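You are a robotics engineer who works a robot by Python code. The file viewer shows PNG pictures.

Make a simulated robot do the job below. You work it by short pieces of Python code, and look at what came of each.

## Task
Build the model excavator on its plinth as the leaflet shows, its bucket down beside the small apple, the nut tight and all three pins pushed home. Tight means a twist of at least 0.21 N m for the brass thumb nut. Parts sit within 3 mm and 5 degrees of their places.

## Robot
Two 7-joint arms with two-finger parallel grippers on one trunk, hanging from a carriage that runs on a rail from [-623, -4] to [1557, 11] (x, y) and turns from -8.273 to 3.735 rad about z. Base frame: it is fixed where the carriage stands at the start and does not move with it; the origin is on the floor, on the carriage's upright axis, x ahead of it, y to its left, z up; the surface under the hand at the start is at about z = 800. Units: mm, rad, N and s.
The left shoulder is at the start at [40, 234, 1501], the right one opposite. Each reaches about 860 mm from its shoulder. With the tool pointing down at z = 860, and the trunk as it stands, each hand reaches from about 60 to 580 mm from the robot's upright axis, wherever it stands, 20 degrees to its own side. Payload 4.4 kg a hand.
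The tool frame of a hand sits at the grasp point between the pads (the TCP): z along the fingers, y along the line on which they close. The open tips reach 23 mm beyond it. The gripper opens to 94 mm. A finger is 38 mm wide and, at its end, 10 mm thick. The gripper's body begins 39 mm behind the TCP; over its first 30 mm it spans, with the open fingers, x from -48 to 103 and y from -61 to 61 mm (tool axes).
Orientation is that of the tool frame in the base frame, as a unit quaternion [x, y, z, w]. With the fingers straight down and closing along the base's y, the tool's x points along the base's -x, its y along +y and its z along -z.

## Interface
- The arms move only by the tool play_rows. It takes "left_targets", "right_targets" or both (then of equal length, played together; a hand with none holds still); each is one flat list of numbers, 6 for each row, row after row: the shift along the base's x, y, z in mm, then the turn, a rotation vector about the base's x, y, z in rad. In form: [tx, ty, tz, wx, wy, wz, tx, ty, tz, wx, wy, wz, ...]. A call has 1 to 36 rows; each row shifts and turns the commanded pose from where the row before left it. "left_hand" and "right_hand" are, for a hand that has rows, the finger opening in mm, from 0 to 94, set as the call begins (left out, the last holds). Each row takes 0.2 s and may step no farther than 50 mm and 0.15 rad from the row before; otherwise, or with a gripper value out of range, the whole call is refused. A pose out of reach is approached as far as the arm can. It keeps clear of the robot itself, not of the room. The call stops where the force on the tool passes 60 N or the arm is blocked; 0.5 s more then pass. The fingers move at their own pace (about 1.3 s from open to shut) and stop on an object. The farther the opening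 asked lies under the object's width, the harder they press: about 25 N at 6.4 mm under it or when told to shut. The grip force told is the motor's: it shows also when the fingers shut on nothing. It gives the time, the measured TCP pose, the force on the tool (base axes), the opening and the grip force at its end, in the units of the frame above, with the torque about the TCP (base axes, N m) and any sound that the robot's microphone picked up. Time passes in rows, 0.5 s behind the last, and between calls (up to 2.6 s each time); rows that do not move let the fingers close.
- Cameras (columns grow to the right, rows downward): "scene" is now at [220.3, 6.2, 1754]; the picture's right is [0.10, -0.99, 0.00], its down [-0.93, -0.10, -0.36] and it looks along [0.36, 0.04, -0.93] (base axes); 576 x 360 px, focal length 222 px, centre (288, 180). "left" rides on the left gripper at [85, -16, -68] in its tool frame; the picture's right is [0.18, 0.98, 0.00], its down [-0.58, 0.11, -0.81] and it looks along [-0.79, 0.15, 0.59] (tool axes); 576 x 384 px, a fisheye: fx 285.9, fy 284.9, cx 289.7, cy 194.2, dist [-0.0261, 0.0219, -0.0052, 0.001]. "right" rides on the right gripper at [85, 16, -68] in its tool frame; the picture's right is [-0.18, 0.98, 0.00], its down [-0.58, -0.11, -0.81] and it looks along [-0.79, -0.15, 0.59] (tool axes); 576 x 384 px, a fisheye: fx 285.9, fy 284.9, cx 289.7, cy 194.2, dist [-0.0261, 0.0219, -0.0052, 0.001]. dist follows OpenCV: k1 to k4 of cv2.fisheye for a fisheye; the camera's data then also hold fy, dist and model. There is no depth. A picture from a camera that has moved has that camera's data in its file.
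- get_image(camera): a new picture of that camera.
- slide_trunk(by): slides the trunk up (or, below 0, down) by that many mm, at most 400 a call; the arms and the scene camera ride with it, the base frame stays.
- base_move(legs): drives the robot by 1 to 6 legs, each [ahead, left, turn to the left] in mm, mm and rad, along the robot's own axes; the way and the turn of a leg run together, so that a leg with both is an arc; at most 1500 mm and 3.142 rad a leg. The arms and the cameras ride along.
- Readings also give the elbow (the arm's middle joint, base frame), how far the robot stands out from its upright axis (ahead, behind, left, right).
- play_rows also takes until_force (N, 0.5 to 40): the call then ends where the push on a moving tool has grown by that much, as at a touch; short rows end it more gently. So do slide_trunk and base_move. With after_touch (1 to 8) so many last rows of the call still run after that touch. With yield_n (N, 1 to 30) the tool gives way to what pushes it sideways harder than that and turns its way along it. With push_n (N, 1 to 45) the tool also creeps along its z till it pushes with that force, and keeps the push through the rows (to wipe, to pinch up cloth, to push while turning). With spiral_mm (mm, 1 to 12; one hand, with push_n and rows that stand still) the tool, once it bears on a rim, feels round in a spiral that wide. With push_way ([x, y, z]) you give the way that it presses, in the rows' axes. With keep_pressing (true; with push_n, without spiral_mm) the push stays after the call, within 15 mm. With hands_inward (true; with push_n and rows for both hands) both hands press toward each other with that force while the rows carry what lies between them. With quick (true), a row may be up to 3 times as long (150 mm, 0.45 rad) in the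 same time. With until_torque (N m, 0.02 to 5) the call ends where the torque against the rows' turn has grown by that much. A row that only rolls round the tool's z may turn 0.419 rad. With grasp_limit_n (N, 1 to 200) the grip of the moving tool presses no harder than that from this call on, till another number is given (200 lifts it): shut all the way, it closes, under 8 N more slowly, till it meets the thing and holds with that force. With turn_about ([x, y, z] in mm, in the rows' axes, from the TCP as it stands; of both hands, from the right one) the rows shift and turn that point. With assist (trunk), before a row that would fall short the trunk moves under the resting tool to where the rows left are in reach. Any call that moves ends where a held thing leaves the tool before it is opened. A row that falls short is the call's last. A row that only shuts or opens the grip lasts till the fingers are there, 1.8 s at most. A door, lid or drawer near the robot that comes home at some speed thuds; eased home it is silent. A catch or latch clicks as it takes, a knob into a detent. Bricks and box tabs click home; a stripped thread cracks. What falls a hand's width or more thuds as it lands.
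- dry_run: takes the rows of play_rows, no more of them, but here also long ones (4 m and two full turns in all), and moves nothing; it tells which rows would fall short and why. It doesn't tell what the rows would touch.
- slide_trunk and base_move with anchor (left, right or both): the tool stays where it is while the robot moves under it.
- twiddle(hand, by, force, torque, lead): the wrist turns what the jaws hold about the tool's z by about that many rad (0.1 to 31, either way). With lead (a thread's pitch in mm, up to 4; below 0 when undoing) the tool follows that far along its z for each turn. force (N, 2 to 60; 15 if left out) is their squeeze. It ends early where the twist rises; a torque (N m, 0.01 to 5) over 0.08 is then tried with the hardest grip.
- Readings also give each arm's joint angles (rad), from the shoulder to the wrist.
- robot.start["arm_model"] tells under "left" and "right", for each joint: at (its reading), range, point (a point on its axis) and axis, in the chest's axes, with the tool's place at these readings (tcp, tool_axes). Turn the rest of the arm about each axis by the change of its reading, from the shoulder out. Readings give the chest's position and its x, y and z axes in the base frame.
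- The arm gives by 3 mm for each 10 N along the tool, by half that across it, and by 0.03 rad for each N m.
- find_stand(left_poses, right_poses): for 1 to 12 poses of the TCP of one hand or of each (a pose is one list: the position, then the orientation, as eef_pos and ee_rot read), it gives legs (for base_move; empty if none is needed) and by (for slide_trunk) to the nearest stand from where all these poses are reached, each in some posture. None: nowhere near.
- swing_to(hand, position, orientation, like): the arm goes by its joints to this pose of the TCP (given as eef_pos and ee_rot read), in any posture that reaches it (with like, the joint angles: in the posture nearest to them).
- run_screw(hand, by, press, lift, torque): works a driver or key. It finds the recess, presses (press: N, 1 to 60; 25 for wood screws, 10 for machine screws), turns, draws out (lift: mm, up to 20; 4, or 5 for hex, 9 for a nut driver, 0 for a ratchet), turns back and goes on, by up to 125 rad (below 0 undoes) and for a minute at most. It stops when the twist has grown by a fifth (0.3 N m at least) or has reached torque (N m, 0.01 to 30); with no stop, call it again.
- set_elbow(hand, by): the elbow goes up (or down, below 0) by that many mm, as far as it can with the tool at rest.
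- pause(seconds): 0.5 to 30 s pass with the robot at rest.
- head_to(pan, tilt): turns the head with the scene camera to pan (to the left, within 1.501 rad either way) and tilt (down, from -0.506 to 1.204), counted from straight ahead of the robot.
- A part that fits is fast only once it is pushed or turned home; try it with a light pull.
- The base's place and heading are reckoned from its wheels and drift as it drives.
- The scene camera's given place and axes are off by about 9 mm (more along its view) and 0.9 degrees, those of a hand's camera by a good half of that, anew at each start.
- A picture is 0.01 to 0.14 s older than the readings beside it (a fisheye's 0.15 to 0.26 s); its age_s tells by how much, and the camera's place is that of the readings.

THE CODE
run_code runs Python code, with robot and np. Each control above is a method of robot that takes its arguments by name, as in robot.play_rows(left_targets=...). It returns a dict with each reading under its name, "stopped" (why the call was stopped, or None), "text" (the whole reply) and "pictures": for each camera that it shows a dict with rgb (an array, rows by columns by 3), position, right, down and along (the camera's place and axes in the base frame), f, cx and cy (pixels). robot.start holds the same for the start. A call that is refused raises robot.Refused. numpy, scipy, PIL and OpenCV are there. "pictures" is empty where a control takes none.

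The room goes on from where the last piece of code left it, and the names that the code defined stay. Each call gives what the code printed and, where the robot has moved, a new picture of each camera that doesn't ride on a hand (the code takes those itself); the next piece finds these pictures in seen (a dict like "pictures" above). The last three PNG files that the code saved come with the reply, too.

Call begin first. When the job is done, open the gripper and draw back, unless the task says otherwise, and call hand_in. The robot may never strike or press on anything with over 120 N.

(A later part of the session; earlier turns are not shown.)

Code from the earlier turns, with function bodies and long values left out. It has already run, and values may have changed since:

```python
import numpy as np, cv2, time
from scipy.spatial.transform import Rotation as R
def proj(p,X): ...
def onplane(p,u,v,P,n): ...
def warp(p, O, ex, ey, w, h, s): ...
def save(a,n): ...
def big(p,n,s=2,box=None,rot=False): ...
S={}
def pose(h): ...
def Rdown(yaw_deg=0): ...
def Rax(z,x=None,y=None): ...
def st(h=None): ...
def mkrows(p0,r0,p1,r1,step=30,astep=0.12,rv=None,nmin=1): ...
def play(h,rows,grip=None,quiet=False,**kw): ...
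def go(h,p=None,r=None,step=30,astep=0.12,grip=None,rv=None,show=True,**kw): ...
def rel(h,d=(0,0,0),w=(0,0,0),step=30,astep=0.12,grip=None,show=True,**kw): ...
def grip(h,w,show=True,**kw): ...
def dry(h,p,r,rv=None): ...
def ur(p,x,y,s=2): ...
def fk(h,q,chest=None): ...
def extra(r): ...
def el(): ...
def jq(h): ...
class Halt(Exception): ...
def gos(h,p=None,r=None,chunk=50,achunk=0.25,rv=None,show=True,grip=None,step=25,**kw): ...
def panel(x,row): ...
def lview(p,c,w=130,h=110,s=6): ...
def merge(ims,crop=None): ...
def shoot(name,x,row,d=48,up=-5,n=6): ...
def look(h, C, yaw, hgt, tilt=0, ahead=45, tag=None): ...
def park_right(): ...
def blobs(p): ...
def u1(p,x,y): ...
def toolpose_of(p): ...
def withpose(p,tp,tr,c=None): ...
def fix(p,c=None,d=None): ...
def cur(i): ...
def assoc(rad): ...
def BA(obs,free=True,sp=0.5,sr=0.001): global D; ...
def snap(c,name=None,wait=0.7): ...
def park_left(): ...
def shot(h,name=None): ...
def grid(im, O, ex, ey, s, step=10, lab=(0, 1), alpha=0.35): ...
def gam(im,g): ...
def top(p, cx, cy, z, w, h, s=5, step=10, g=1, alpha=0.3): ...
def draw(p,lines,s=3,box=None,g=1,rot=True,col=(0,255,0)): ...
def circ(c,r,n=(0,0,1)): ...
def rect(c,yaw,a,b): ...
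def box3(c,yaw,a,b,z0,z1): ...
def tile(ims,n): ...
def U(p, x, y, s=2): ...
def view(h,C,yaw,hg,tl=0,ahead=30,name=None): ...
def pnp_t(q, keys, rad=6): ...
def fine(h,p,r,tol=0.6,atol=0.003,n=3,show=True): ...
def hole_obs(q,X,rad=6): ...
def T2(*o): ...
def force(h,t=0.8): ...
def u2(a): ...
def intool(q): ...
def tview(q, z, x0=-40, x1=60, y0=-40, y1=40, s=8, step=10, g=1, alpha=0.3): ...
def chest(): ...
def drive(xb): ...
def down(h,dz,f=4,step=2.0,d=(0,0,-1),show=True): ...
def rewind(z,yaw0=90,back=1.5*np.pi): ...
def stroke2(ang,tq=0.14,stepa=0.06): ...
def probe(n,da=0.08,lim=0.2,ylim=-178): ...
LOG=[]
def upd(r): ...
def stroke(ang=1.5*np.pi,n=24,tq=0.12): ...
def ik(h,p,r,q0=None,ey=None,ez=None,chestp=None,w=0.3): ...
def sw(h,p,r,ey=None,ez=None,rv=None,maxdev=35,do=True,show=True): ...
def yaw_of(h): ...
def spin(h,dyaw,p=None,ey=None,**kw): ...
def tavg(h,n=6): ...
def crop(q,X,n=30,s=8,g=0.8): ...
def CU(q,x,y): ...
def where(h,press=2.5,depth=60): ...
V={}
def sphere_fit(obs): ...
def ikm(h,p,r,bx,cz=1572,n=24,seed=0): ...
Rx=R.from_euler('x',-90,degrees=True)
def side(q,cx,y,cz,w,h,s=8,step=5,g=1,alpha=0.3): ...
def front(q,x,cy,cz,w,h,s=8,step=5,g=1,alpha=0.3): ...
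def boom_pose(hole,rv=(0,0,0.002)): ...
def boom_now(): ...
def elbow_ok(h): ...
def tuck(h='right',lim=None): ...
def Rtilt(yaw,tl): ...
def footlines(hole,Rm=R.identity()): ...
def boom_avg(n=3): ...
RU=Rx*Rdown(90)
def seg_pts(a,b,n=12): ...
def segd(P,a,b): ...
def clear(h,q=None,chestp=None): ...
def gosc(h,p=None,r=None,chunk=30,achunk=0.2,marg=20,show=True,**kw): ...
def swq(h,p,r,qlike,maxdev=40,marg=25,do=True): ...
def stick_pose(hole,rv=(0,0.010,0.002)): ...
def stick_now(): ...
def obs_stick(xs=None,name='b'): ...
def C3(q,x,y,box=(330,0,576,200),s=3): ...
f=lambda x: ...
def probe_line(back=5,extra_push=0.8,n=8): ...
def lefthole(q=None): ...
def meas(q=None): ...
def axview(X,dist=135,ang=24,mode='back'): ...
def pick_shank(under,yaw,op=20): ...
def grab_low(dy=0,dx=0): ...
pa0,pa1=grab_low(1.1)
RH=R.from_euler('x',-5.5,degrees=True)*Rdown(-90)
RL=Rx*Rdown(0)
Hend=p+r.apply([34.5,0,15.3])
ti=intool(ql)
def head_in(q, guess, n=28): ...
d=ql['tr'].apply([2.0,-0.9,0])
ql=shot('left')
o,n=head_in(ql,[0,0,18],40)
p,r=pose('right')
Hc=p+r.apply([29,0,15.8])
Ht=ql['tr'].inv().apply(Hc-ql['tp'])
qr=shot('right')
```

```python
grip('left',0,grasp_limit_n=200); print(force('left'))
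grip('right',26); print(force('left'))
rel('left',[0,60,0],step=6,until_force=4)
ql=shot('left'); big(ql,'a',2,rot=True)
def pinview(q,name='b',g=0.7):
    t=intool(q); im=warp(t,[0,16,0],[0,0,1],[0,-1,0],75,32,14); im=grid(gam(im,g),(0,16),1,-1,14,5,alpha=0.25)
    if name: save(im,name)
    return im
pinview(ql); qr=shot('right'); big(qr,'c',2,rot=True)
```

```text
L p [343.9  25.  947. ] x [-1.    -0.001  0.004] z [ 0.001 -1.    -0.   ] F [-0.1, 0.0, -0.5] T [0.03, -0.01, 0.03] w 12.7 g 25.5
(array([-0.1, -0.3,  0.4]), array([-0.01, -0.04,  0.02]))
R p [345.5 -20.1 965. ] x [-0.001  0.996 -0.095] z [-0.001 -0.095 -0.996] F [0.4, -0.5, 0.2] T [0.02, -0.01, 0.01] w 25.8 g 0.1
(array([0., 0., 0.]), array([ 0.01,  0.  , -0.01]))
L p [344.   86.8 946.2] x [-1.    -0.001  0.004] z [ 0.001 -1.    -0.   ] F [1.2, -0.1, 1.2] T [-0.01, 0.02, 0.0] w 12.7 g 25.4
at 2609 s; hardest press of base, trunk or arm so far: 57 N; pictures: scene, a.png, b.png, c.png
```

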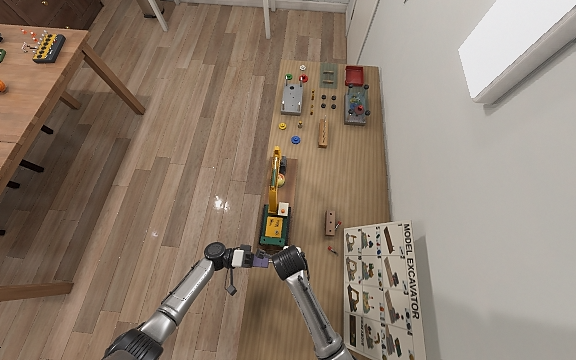

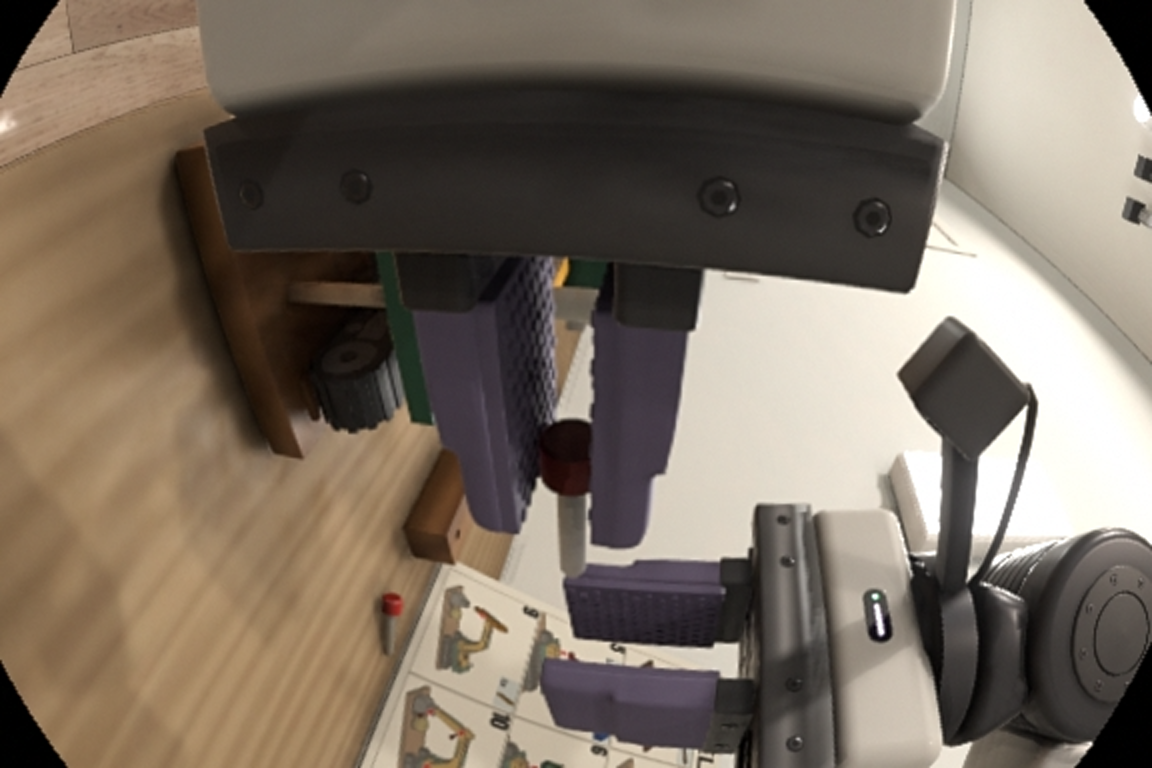

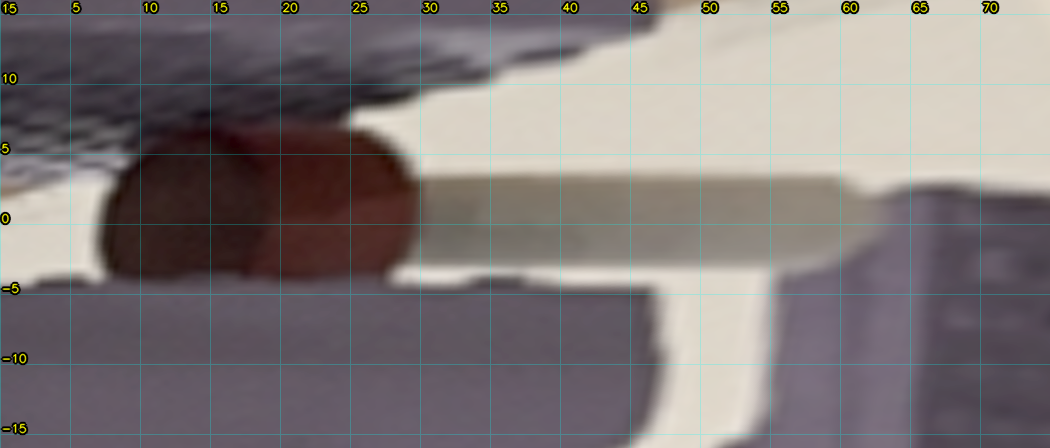

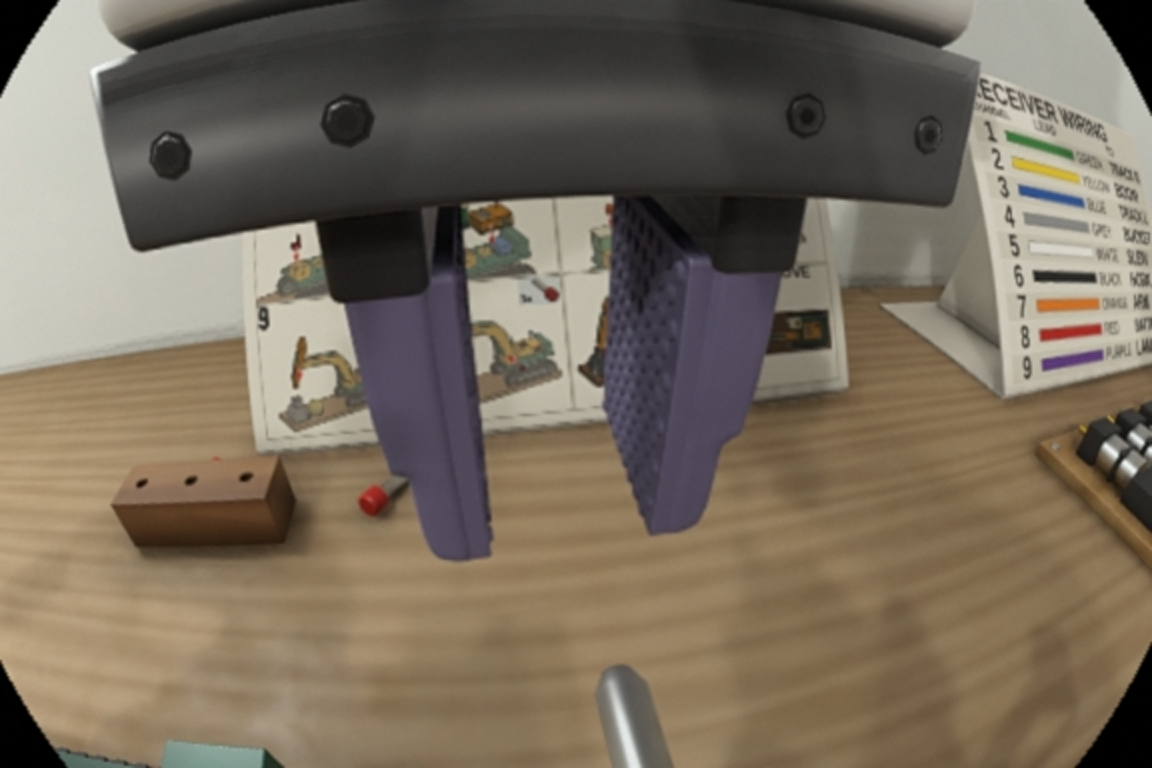

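```python
X=onplane(*U(qr,619,672),ql['tp'],[0,0,1]); print('tip in left tool',ql['tr'].inv().apply(X-ql['tp']).round(1))
X=onplane(*U(qr,641,766),ql['tp'],[0,0,1]); print('shank in left tool',ql['tr'].inv().apply(X-ql['tp']).round(1))
save(top(V['r3'],540,100,881.5,80,40,s=10,step=5),'c')
gosc('left',[350,200,950],RL,step=15,show=False,marg=10)
gosc('left',[370,230,930],RL,step=15,show=False)
sw('right',[420,-120,990],Rdown(0),ey=-200,rv=(Rdown(0)*pose('right')[1].inv()).as_rotvec(),show=False)
drive(340); st()
gosc('left',[545,200,897.3],RL,step=15,show=False)
gosc('left',[545,165,897.3],RL,step=8,until_force=3); jq('left')
ql=shot('left'); big(ql,'a',2,rot=True); print(ql['tp'])
save(draw(ql,[circ([545,93.4,897.3],4.3,(0,1,0)),[ql['tp']+ql['tr'].apply([0,0,61.5])],[ql['tp']+ql['tr'].apply([0,0,ql['tp'][1]-93.4])]],8,(250,40,330,130),0.7),'b')
```

```text
tip in left tool [-0.7 -0.  61.4]
shank in left tool [-1.3 -0.  47.6]
   elbows L [384.4, 382.4, 1165.9] R [348.3, -199.2, 1139.4] chest [343.3, 2.2, 1510.3] base [345.9, 2.7, -0.009]
L p [613.7 233.1 931.3] x [-1.    -0.001 -0.004] z [ 0.001 -1.     0.001] F [-0.5, 0.4, 0.4] T [0.02, 0.0, 0.01] w 12.7 g 25.2
R p [ 665.2 -117.4  989.1] x [-1.    -0.002 -0.   ] z [-0.     0.002 -1.   ] F [-0.2, 0.2, 0.2] T [0.0, 0.02, -0.02] w 25.8 g 0.0
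L p [543.  166.5 898.3] x [-1.     0.001 -0.001] z [-0.001 -1.    -0.003] F [0.5, -0.9, -0.4] T [0.0, 0.01, 0.01] w 12.7 g 24.8
   elbows L [340.7, 347.1, 1154.0] R [348.3, -199.2, 1139.4] chest [343.6, 2.2, 1510.3] base [344.9, 4.1, -0.004]
   min clear [284 231 177 168 120 100 122 120]
   q left [-0.208, 0.328, -0.325, 1.045, 2.019, -1.464, -0.813]
[543.776 165.97  899.17 ]
at 2625 s; hardest press of base, trunk or arm so far: 57 N; pictures: scene, c.png, a.png, b.png
```

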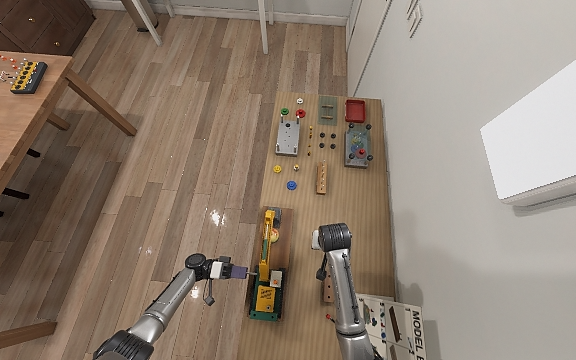

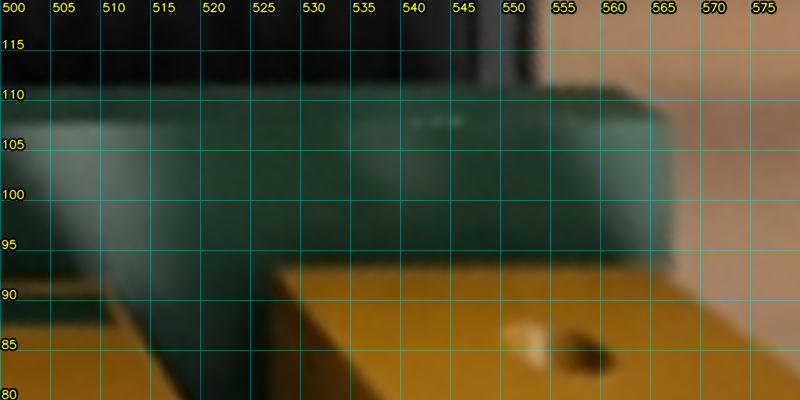

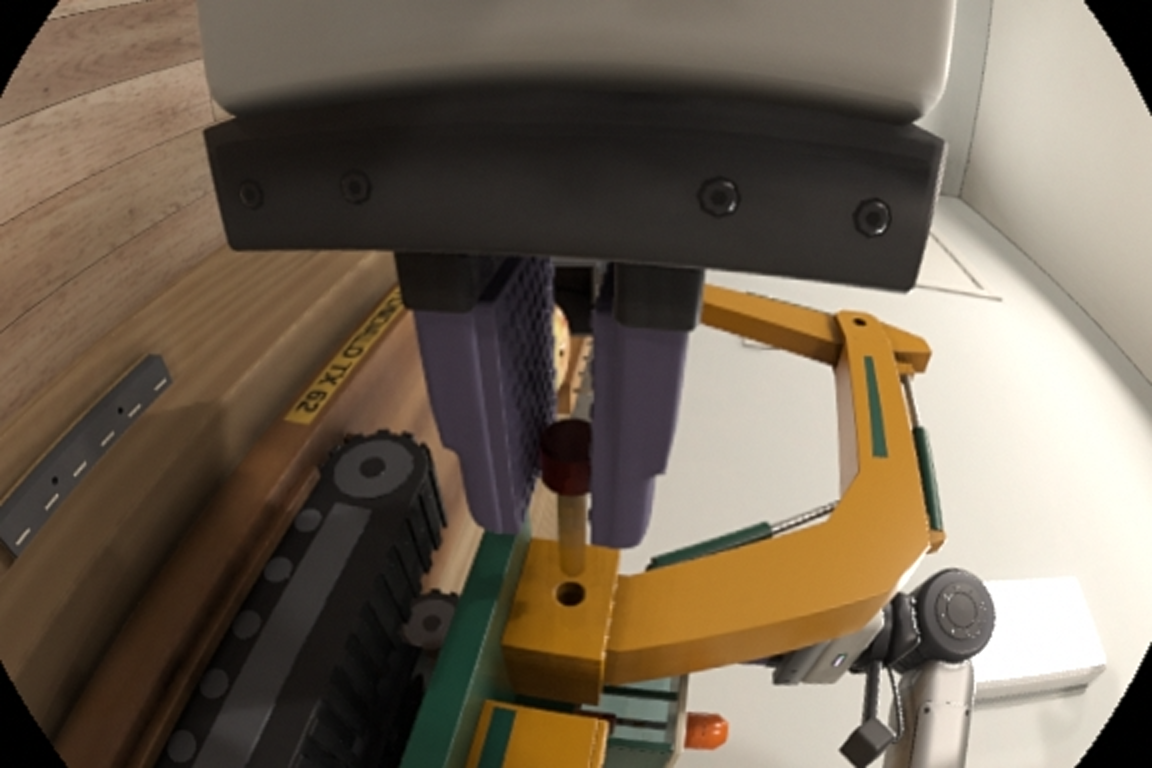

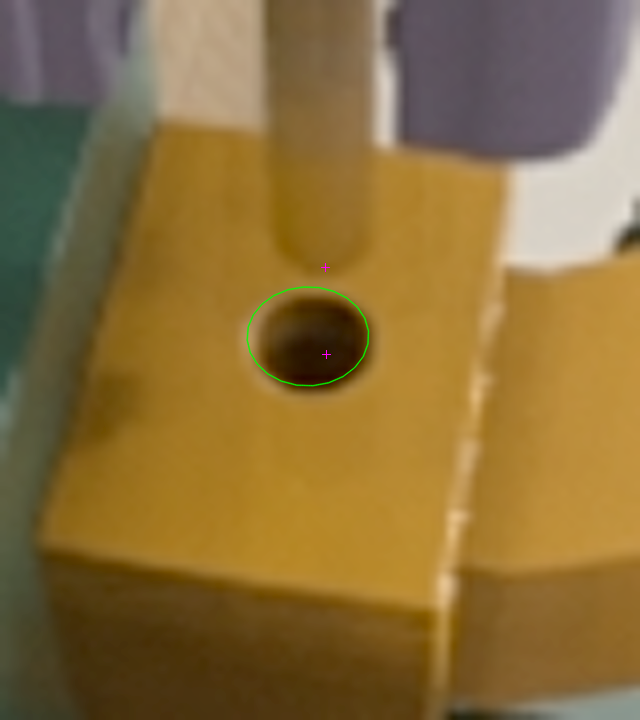

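```python
def hole_tool(q,x,y,box,s,yface):
    X=onplane(*C3(q,x,y,box,s),[0,yface,0],[0,1,0]); return X.round(1),q['tr'].inv().apply(X-q['tp']).round(1)
Xw,Xt=hole_tool(ql,313,342,(250,40,330,130),8,93.4); print(Xw,Xt)
rel('left',ql['tr'].apply([Xt[0]+0.8,Xt[1]-0.2,0])+[0,-5,0],step=3,show=False)
s=down('left',pose('left')[0][1]-133.5,f=3,step=1,d=(0,-1,0))
ql=shot('left'); print(ql['tp']); save(tile([draw(ql,[],6,(240,40,340,180),0.7),pinview(ql,None)],2),'b')
```

```text
[544.5  93.4 897.8] [-0.8  1.1 72.6]
  down free [543.2, 133.8, 897.5] F [ 0.7  0.8 -0.7] T [-0.04 -0.01  0.03] w 12.7  
[543.383 133.734 898.244]
at 2632 s; hardest press of base, trunk or arm so far: 57 N; pictures: scene
```

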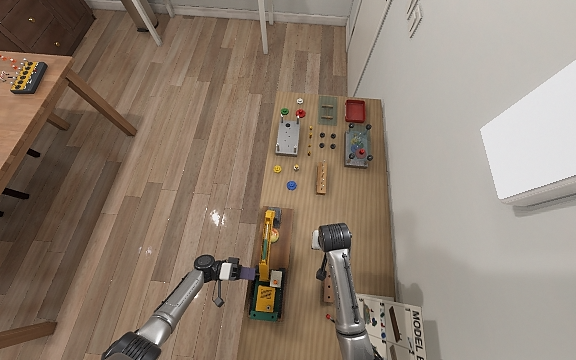

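```python
a=draw(ql,[],6,(240,40,340,180),0.7)
grip('left',22); print(force('left'))
q1=shot('left'); b=draw(q1,[],6,(240,40,340,180),0.7)
rel('left',[0,20,0],step=4,show=False)
grip('left',0,grasp_limit_n=10)
q2=shot('left'); c=draw(q2,[],6,(240,40,340,180),0.7)
save(tile([a,b,c],3),'a')
```

```text
L p [543.1 133.7 897.5] x [-1.    -0.001 -0.001] z [ 0.001 -1.    -0.003] F [-0.3, 0.4, 0.3] T [-0.03, -0.03, 0.01] w 21.8 g 0.0
(array([ 0.5,  0.1, -0.2]), array([-0.01,  0.03,  0.01]))
L p [543.2 155.3 898. ] x [-1.    -0.001 -0.001] z [ 0.001 -1.    -0.003] F [-0.5, 0.0, -0.4] T [-0.02, 0.02, -0.03] w 0.3 g 2.4
at 2638 s; hardest press of base, trunk or arm so far: 57 N; pictures: scene, a.png
```

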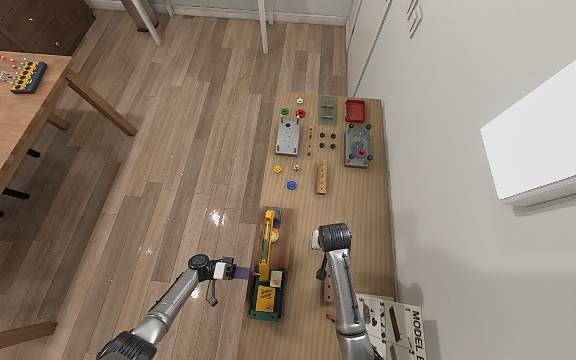

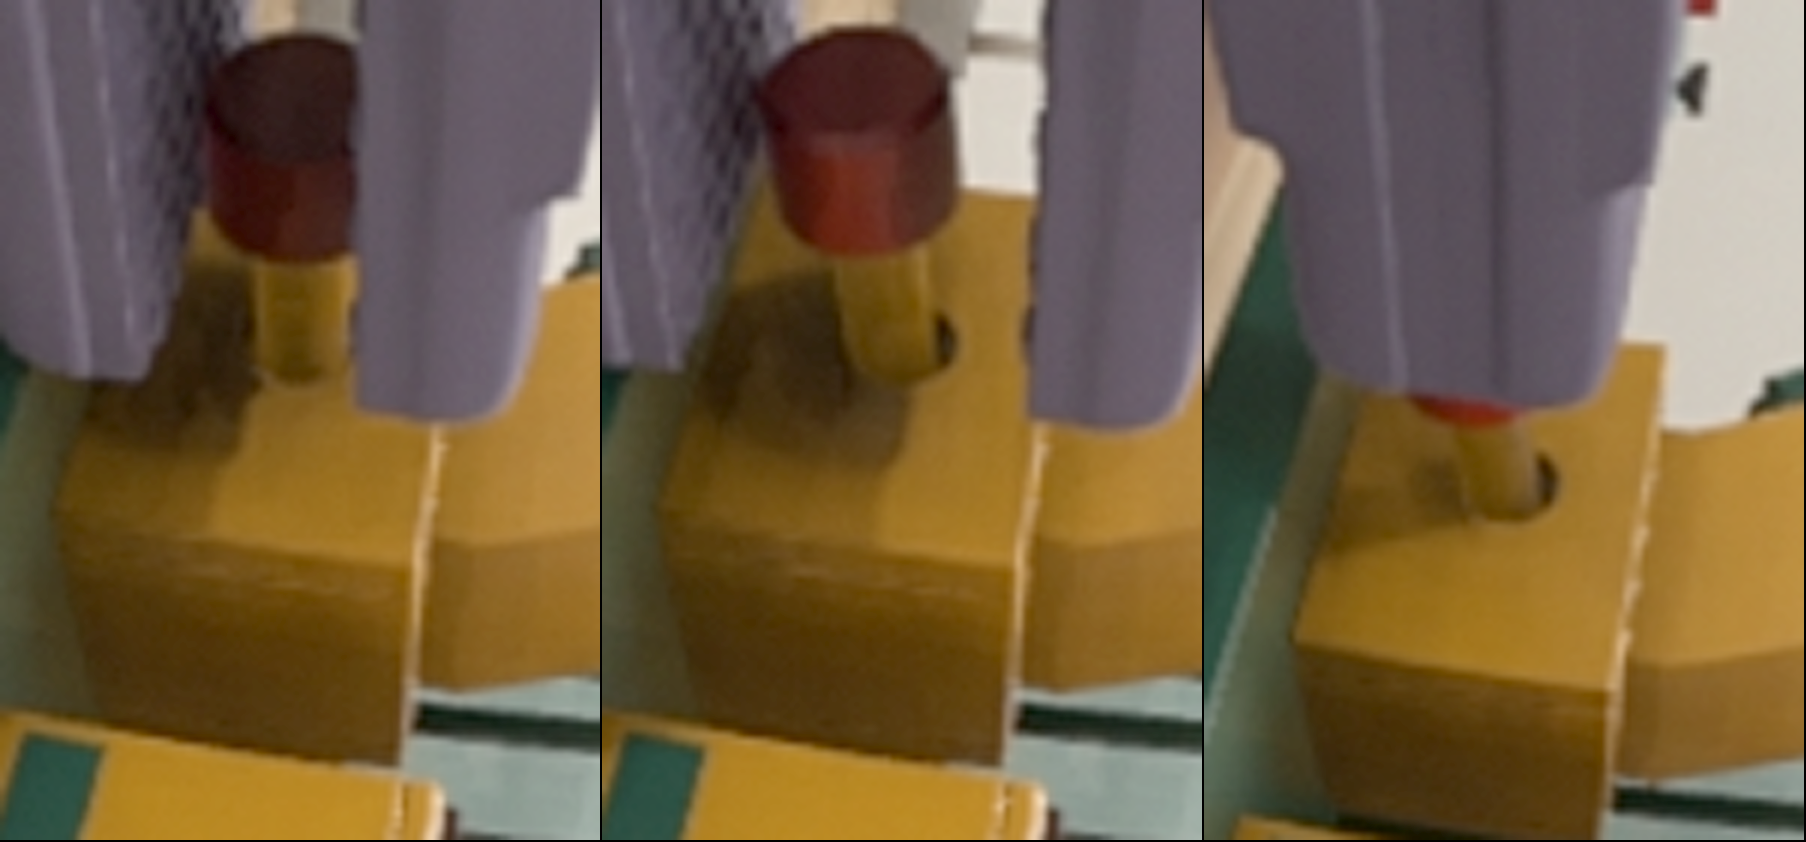

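```python
rel('left',[0.6,-6,-2],step=3,show=False)
s=down('left',8,f=4,step=1,d=(0,-1,0))
if not s: s=down('left',18,f=4,step=1,d=(0,-1,0.1))
q=shot('left'); print(q['tp']); a=draw(q,[],6,(240,40,340,180),0.7); save(a,'a')
```

```text
down free [543.4, 139.5, 895.5] F [ 0.1 -0.5  1. ] T [-0.05  0.02  0.03] w 0.3  
  down STOP [543.2, 126.8, 896.9] F [-0.8  1.7  0.3] T [-0.03  0.01  0.  ] w 0.3  
[543.402 126.347 896.84 ]
at 2647 s; hardest press of base, trunk or arm so far: 57 N; pictures: scene, a.png
```

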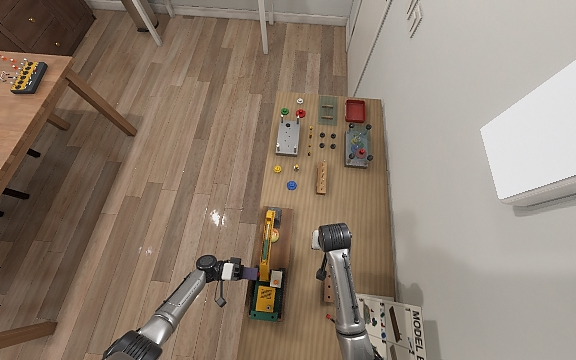

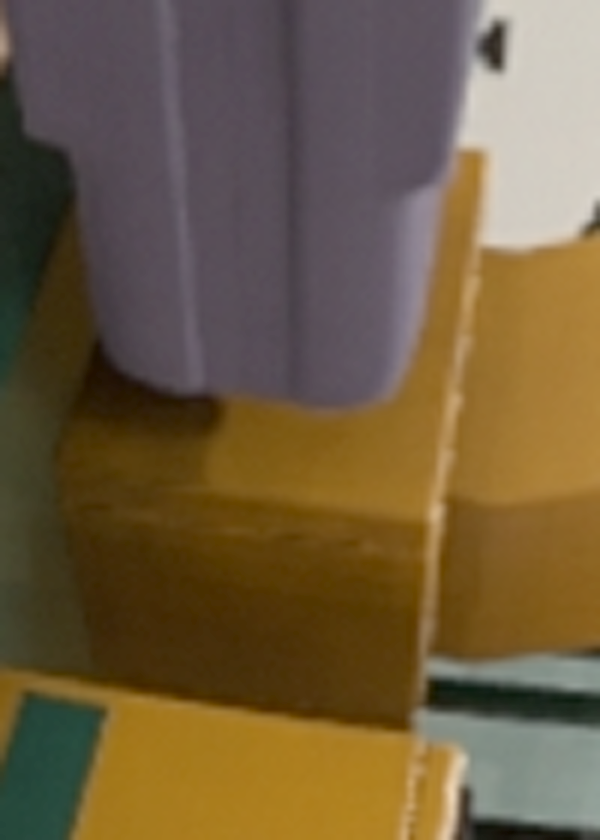

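```python
rel('left',[0,25,0],step=5,show=False); grip('left',80,grasp_limit_n=200,show=False)
gosc('left',[500,160,905],RL,step=10,show=False); qa=shot('left')
gosc('left',[540,170,910],RU,step=10,show=False,achunk=0.4); 
gosc('left',[543,150,925],RU,step=10,show=False); qb=shot('left')
a=top(qa,545,100,897.3,40,30,s=18,step=5,g=0.7); b=top(qb,545,100,897.3,40,30,s=18,step=5,g=0.7)
save(tile([a,b,crop(qa,[545,98,897],30,10),crop(qb,[545,98,897],30,10)],2),'a'); print(LOG[-3:])
```

```text
[(1770.4, 'heard: snap'), (2319.1, 'the right forearm leant on something, up to 32 N'), (2320.1, 'the right forearm leant on something, up to 7 N')]
at 2662 s; hardest press of base, trunk or arm so far: 57 N; pictures: scene, a.png
```

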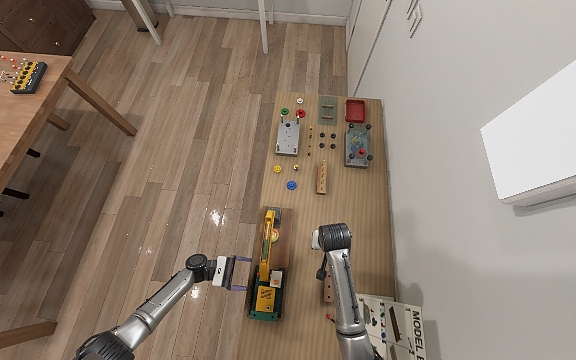

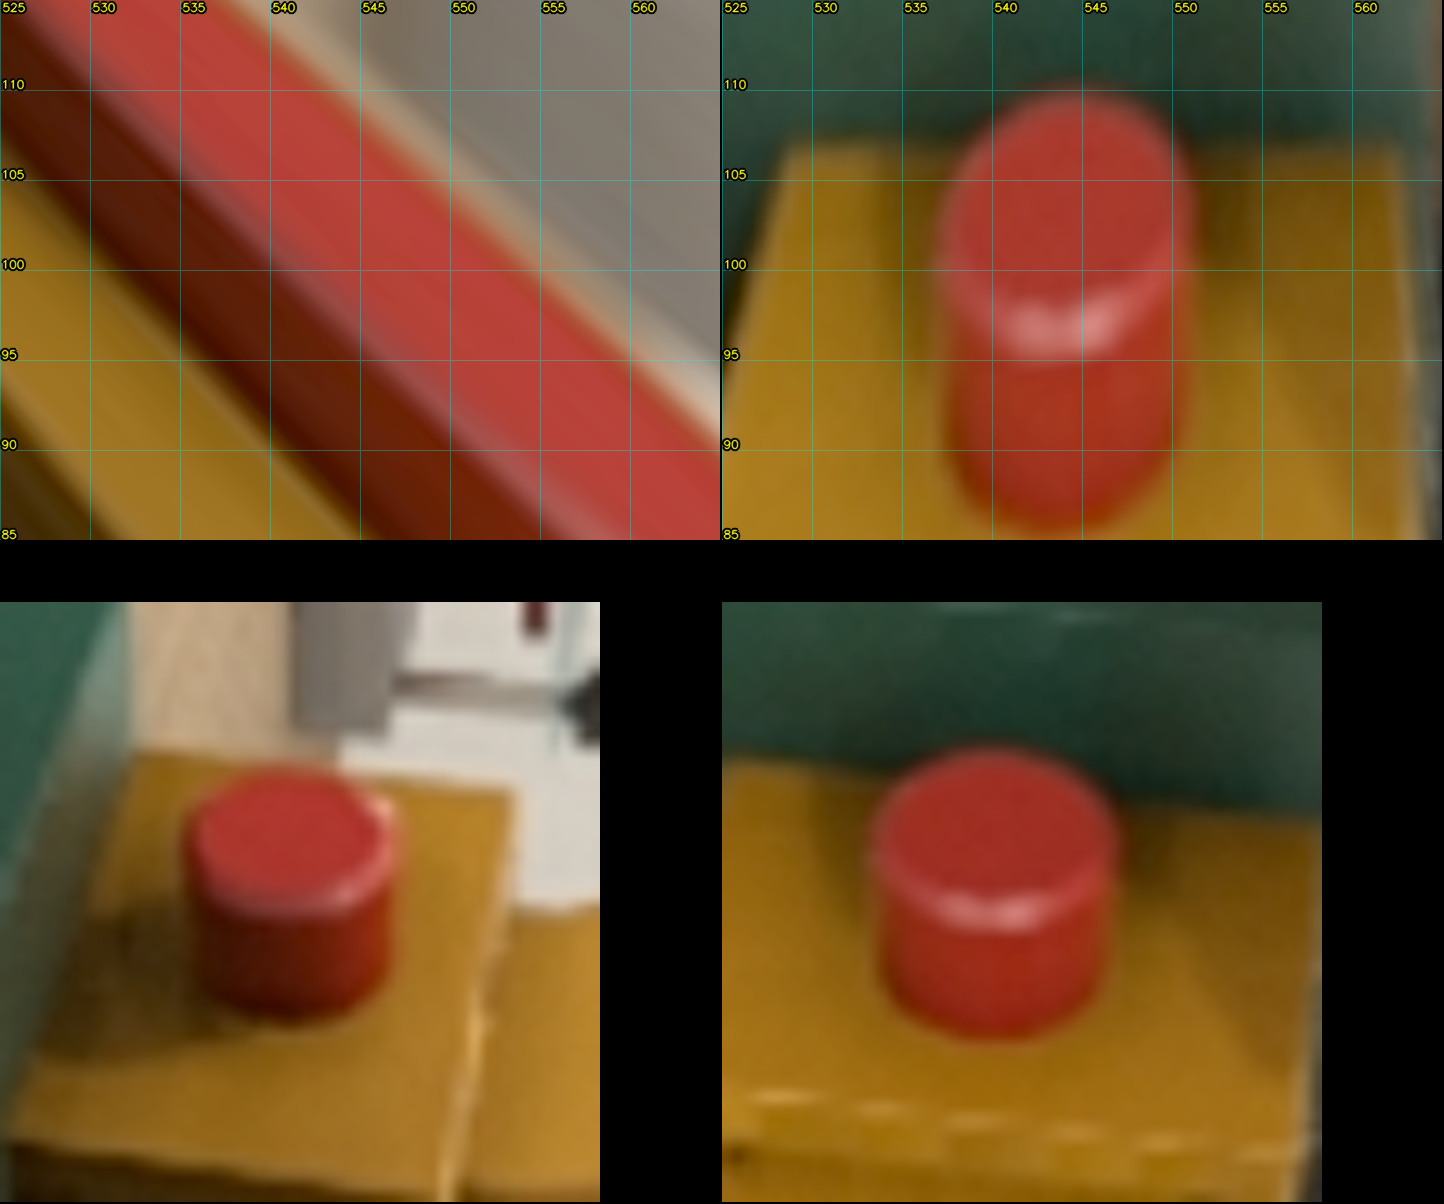

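```python
print('head end',T2(CU(qa,294,235),CU(qb,275,228)))
for y in (93.0,):
    save(tile([draw(q,[circ([544.3,y,896.5],6.85,(0,1,0)),circ([544.3,y+10.3,896.5],6.85,(0,1,0)),np.array([[526,y,882],[564,y,882],[564,y,909.5],[526,y,909.5],[526,y,882]])],9,None,0.7) for q in (qa,qb)],2),'a')
```

```text
head end [544.2  103.6  897.4    0.08]
at 2662 s; hardest press of base, trunk or arm so far: 57 N; pictures: a.png
```

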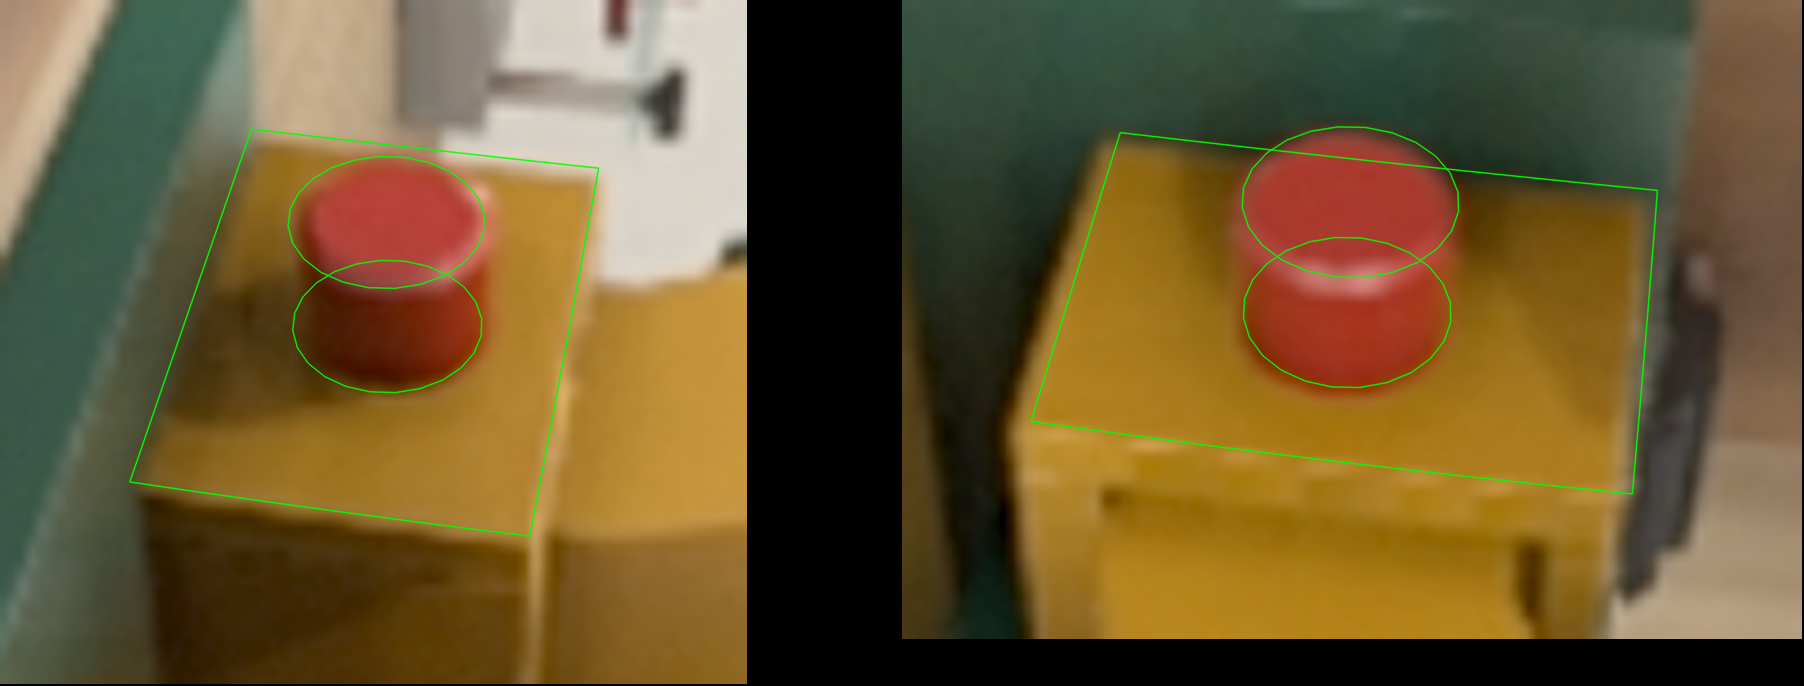

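```python
gosc('left',[580,240,940],RU,step=15,show=False)
gosc('left',[600,250,960],RL,step=15,achunk=0.4,show=False,grip=30)
drive(130)
sw('right',[420,-160,940],Rdown(-122.6),ey=-215,rv=[0,0,np.radians(-122.6-yaw_of('right'))]); jq('right')
gos('right',[411.1,-194.9,890],Rdown(-122.6),show=False,grip=20)
q=pick_shank([423.5,-175.5],-122.6); el(); jq('right')
```

```text
elbows L [141.9, 397.8, 1172.0] R [134.0, -202.1, 1133.6] chest [128.8, -0.2, 1509.7] base [126.3, 1.9, -0.005]
  sw q [-0.26 -0.04 -0.18  1.8  -0.08 -1.55  2.3 ] elbow [ 100. -214. 1141.] err 0.0 0.0 dev 2.0 sink 0.0 min ey -214.0
R p [ 421.4 -160.1  938.6] x [0.538 0.843 0.004] z [-0.     0.004 -1.   ] F [0.3, -0.1, -0.6] T [-0.05, 0.0, -0.02] w 25.8 g 0.1
   elbows L [138.4, 399.0, 1173.2] R [98.1, -202.4, 1143.3] chest [128.4, -0.2, 1510.1] base [127.9, 0.6, -0.004]
   q right [-0.265, -0.075, -0.141, 1.794, -0.106, -1.539, 2.253]
  fine 2 off [-0.5  1.5  0.6] [ 2.6 -0.3  1. ] F [-0.4, 0.0, -0.4]
   elbows L [139.9, 401.4, 1171.3] R [112.9, -221.6, 1137.6] chest [128.3, -0.1, 1509.6] base [127.9, 0.6, -0.004]
   q right [-0.22, -0.028, -0.082, 1.45, -0.045, -1.234, 2.222]
at 2684 s; hardest press of base, trunk or arm so far: 57 N; pictures: scene, b.png
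```

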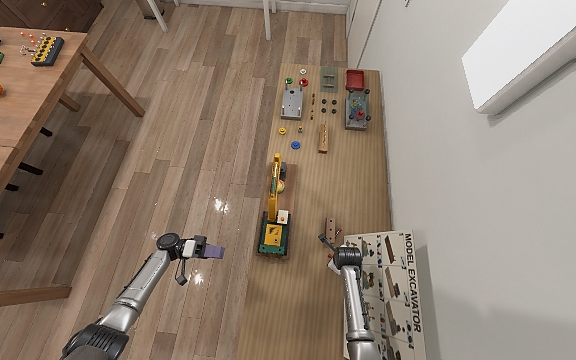

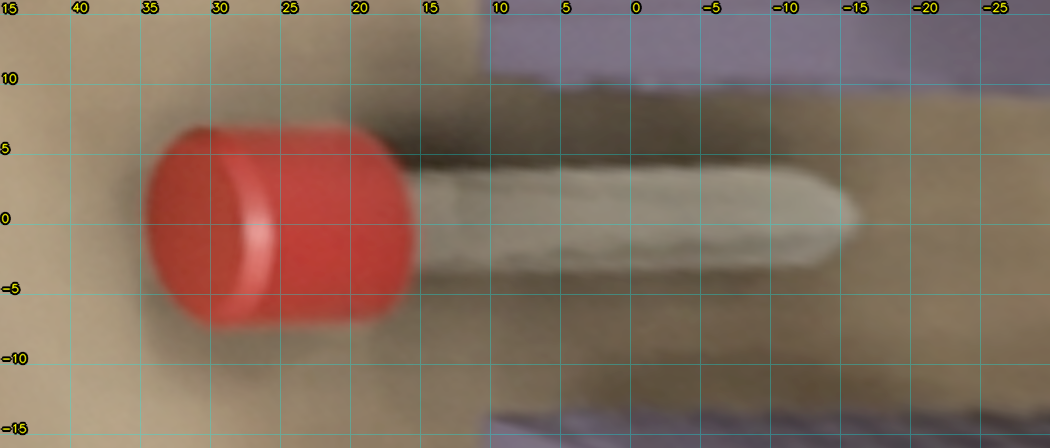

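```python
pb0,pb1=grab_low(0.3,-2.5)
o,n=head_in(pb1,[29,0,16],40); print(n,onplane(*o,[0,0,15.8],[0,0,1]).round(1)); o,n=head_in(pa1,[29,0,16],40); print(n,onplane(*o,[0,0,15.8],[0,0,1]).round(1))
```

```text
down STOP [410.1, -196.2, 823.5] F [0.5 0.4 0.2] T [ 0.01 -0.01  0.01] w 19.7  
R p [ 410.8 -197.7  822.5] x [0.538 0.843 0.003] z [ 0.001  0.003 -1.   ] F [-0.5, -0.5, 0.3] T [-0.02, -0.01, 0.01] w 5.5 g 25.4
(array([ 0.1, -0.2,  0. ]), array([ 0.  ,  0.  , -0.02]))
R p [ 409.5 -197.3  875. ] x [0.538 0.843 0.003] z [ 0.001  0.003 -1.   ] F [0.2, -0.7, 0.5] T [0.0, -0.01, 0.01] w 5.5 g 25.5
[ 410.444 -197.911  822.778]
2344 [30.1  0.1 15.8]
2243 [29.1  0.3 15.8]
at 2694 s; hardest press of base, trunk or arm so far: 57 N; pictures: scene, b.png
```

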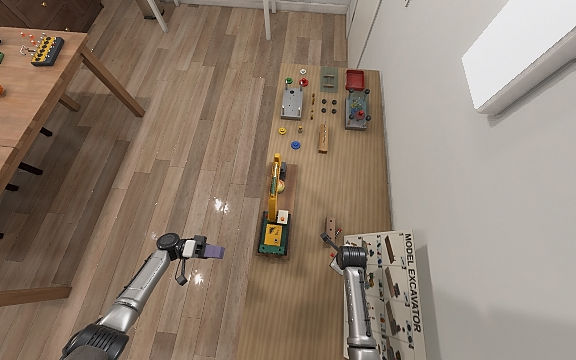

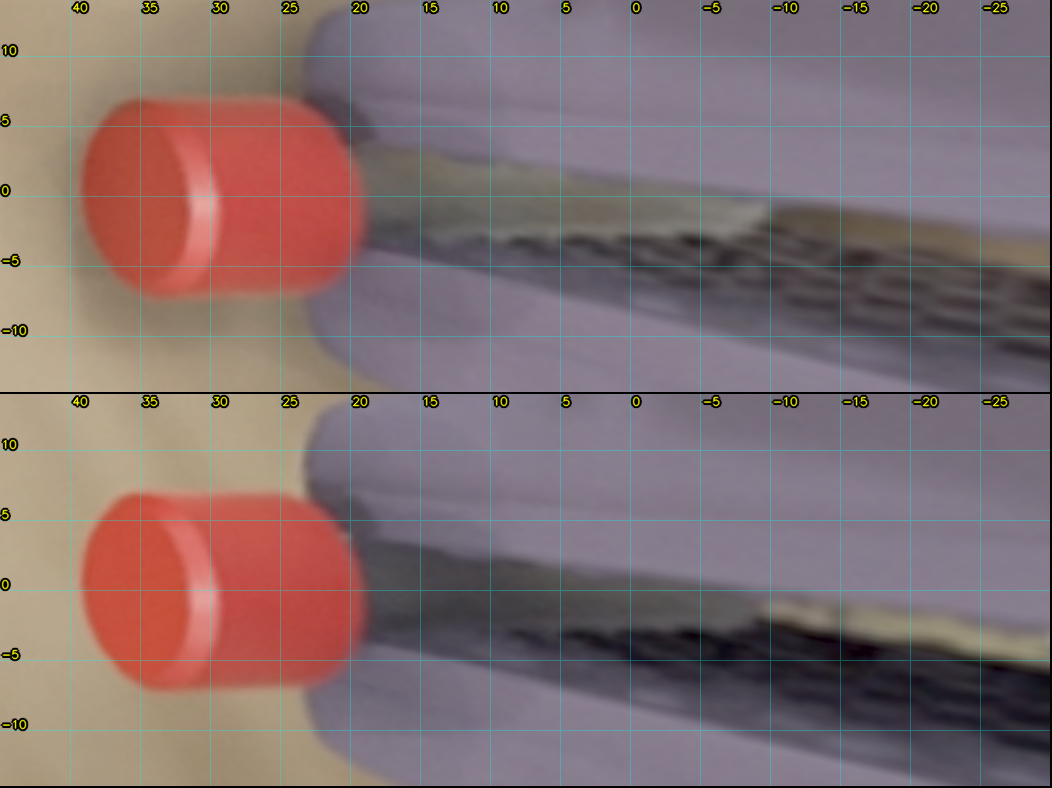

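```python
def handover(hx=30.0,zc=18.6):
    sw('right',[345,-20,965],RH,ey=-200,rv=(RH*pose('right')[1].inv()).as_rotvec(),show=False)
    p,r=pose('right'); Hc=p+r.apply([hx,0,15.8])
    gosc('left',[Hc[0],200,Hc[2]+15],RL,show=False,grip=30)
    gosc('left',Hc+[0,55,0],RL,step=12,until_force=4,marg=10,show=False)
    for stage in (0,1):
        ql=shot('left'); p,r=pose('right'); Hc=p+r.apply([hx,0,15.8]); Ht=ql['tr'].inv().apply(Hc-ql['tp'])
        o,n=head_in(ql,Ht,32); Hm=onplane(*o,Ht,[1,0,0]); print('  head',Ht.round(1),Hm.round(1),n)
        if np.linalg.norm(Ht-Hm)>3 or n<300: raise Halt('head not where expected')
        if stage==0:
            rel('left',ql['tr'].apply([Ht[0],Hm[1],14]),step=5,show=False,until_force=4)
            if down('left',(Ht[2]+Hm[2])/2-14-zc,f=4,step=2,d=(0,-1,0)): raise Halt('touch')
    if abs(Hm[1])>1.5 or abs(Ht[0])>4 or abs(Hm[2]-zc)>2.2: raise Halt('off')
    grip('left',0,grasp_limit_n=200)
    if not 11<S['left_grip_width']<15: raise Halt('grip')
    grip('right',26,show=False); print(force('left'))
    rel('left',[0,58,0],step=6,until_force=4,show=False)
    ql=shot('left'); qr=shot('right'); pinview(ql,'b'); big(qr,'c',2,(140,0,430,150),rot=True)
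    return ql,qr
gos('right',[400,-150,930],None,show=False)
drive(100)
ql,qr=handover(30.0)
```

```text
elbows L [109.2, 399.1, 1172.9] R [51.4, -189.6, 1145.6] chest [101.0, 1.1, 1509.7] base [99.6, 4.2, -0.008]
  head [ 0.3 -0.4 56.1] [ 0.3 -0.4 56.4] 710
  down free [344.8, 26.8, 945.8] F [-0.9  0.3  0.3] T [ 0.01 -0.01  0.  ] w 29.7  
  head [ 0.3  0.2 18.6] [ 0.3  0.3 19.4] 938
L p [344.7  26.9 945.8] x [-1.     0.     0.003] z [ 0.    -1.     0.003] F [-0.1, -0.4, -0.1] T [-0.02, -0.06, 0.0] w 12.8 g 24.6
(array([-0.2,  0.2,  0.7]), array([-0.01,  0.  ,  0.01]))
at 2721 s; hardest press of base, trunk or arm so far: 57 N; pictures: scene, b.png, c.png
```

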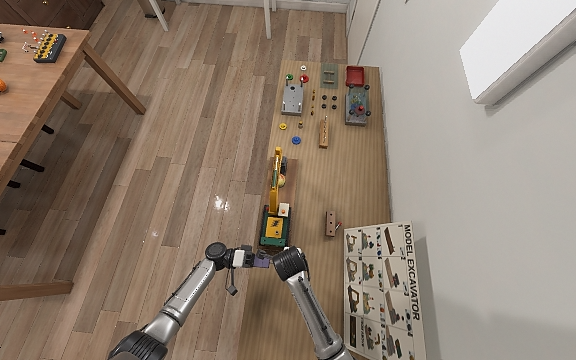

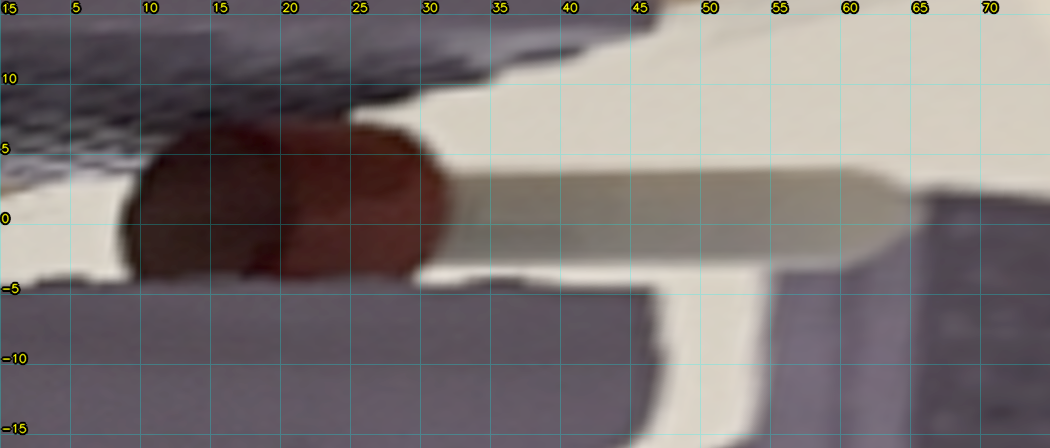

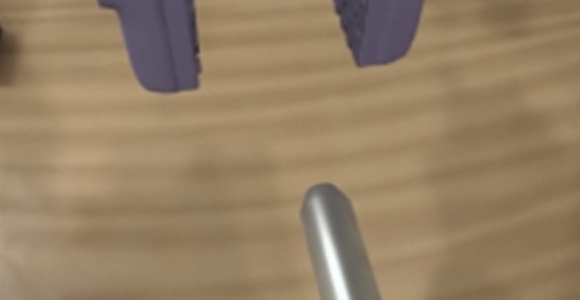

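```python
for px in ((322,188),(347,298)):
    X=onplane(*C3(qr,*px,(140,0,430,150),2),ql['tp'],[0,0,1]); print('pin in left tool',ql['tr'].inv().apply(X-ql['tp']).round(1))
gosc('left',[350,200,950],RL,step=15,show=False,marg=10)
gosc('left',[390,230,1000],RL,step=15,show=False)
sw('right',[420,-120,990],Rdown(0),ey=-200,rv=(Rdown(0)*pose('right')[1].inv()).as_rotvec(),show=False)
drive(450)
gosc('left',[731,200,1026],RL,step=15,show=False)
gosc('left',[731,162,1026],RL,step=8,until_force=3); jq('left')
ql=shot('left'); big(ql,'a',2,rot=True); print(ql['tp'])
save(draw(ql,[circ([731,88.7,1025],4.3,(0,1,0)),[ql['tp']+ql['tr'].apply([0,0,ql['tp'][1]-88.7])]],8,(250,40,330,130),0.7),'b')
```

```text
pin in left tool [ 1.2  0.3 61.9]
pin in left tool [ 0.4  0.2 45.5]
   elbows L [462.1, 405.0, 1176.8] R [455.0, -199.4, 1137.5] chest [448.0, 2.7, 1509.1] base [448.9, -0.7, -0.008]
L p [ 732.3  162.2 1027.2] x [-1.     0.001 -0.001] z [-0.001 -1.     0.003] F [0.0, -0.2, -0.3] T [-0.02, 0.0, 0.01] w 12.9 g 24.4
   elbows L [446.8, 387.9, 1166.6] R [455.0, -199.4, 1137.5] chest [448.4, 2.8, 1509.1] base [449.4, -0.7, -0.008]
   min clear [292 246 188 178 129 112 119 134]
   q left [-0.229, 0.426, -0.26, 1.538, 2.023, -1.344, -0.372]
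[ 731.927  162.014 1026.714]
at 2737 s; hardest press of base, trunk or arm so far: 57 N; pictures: scene, a.png, b.png
```

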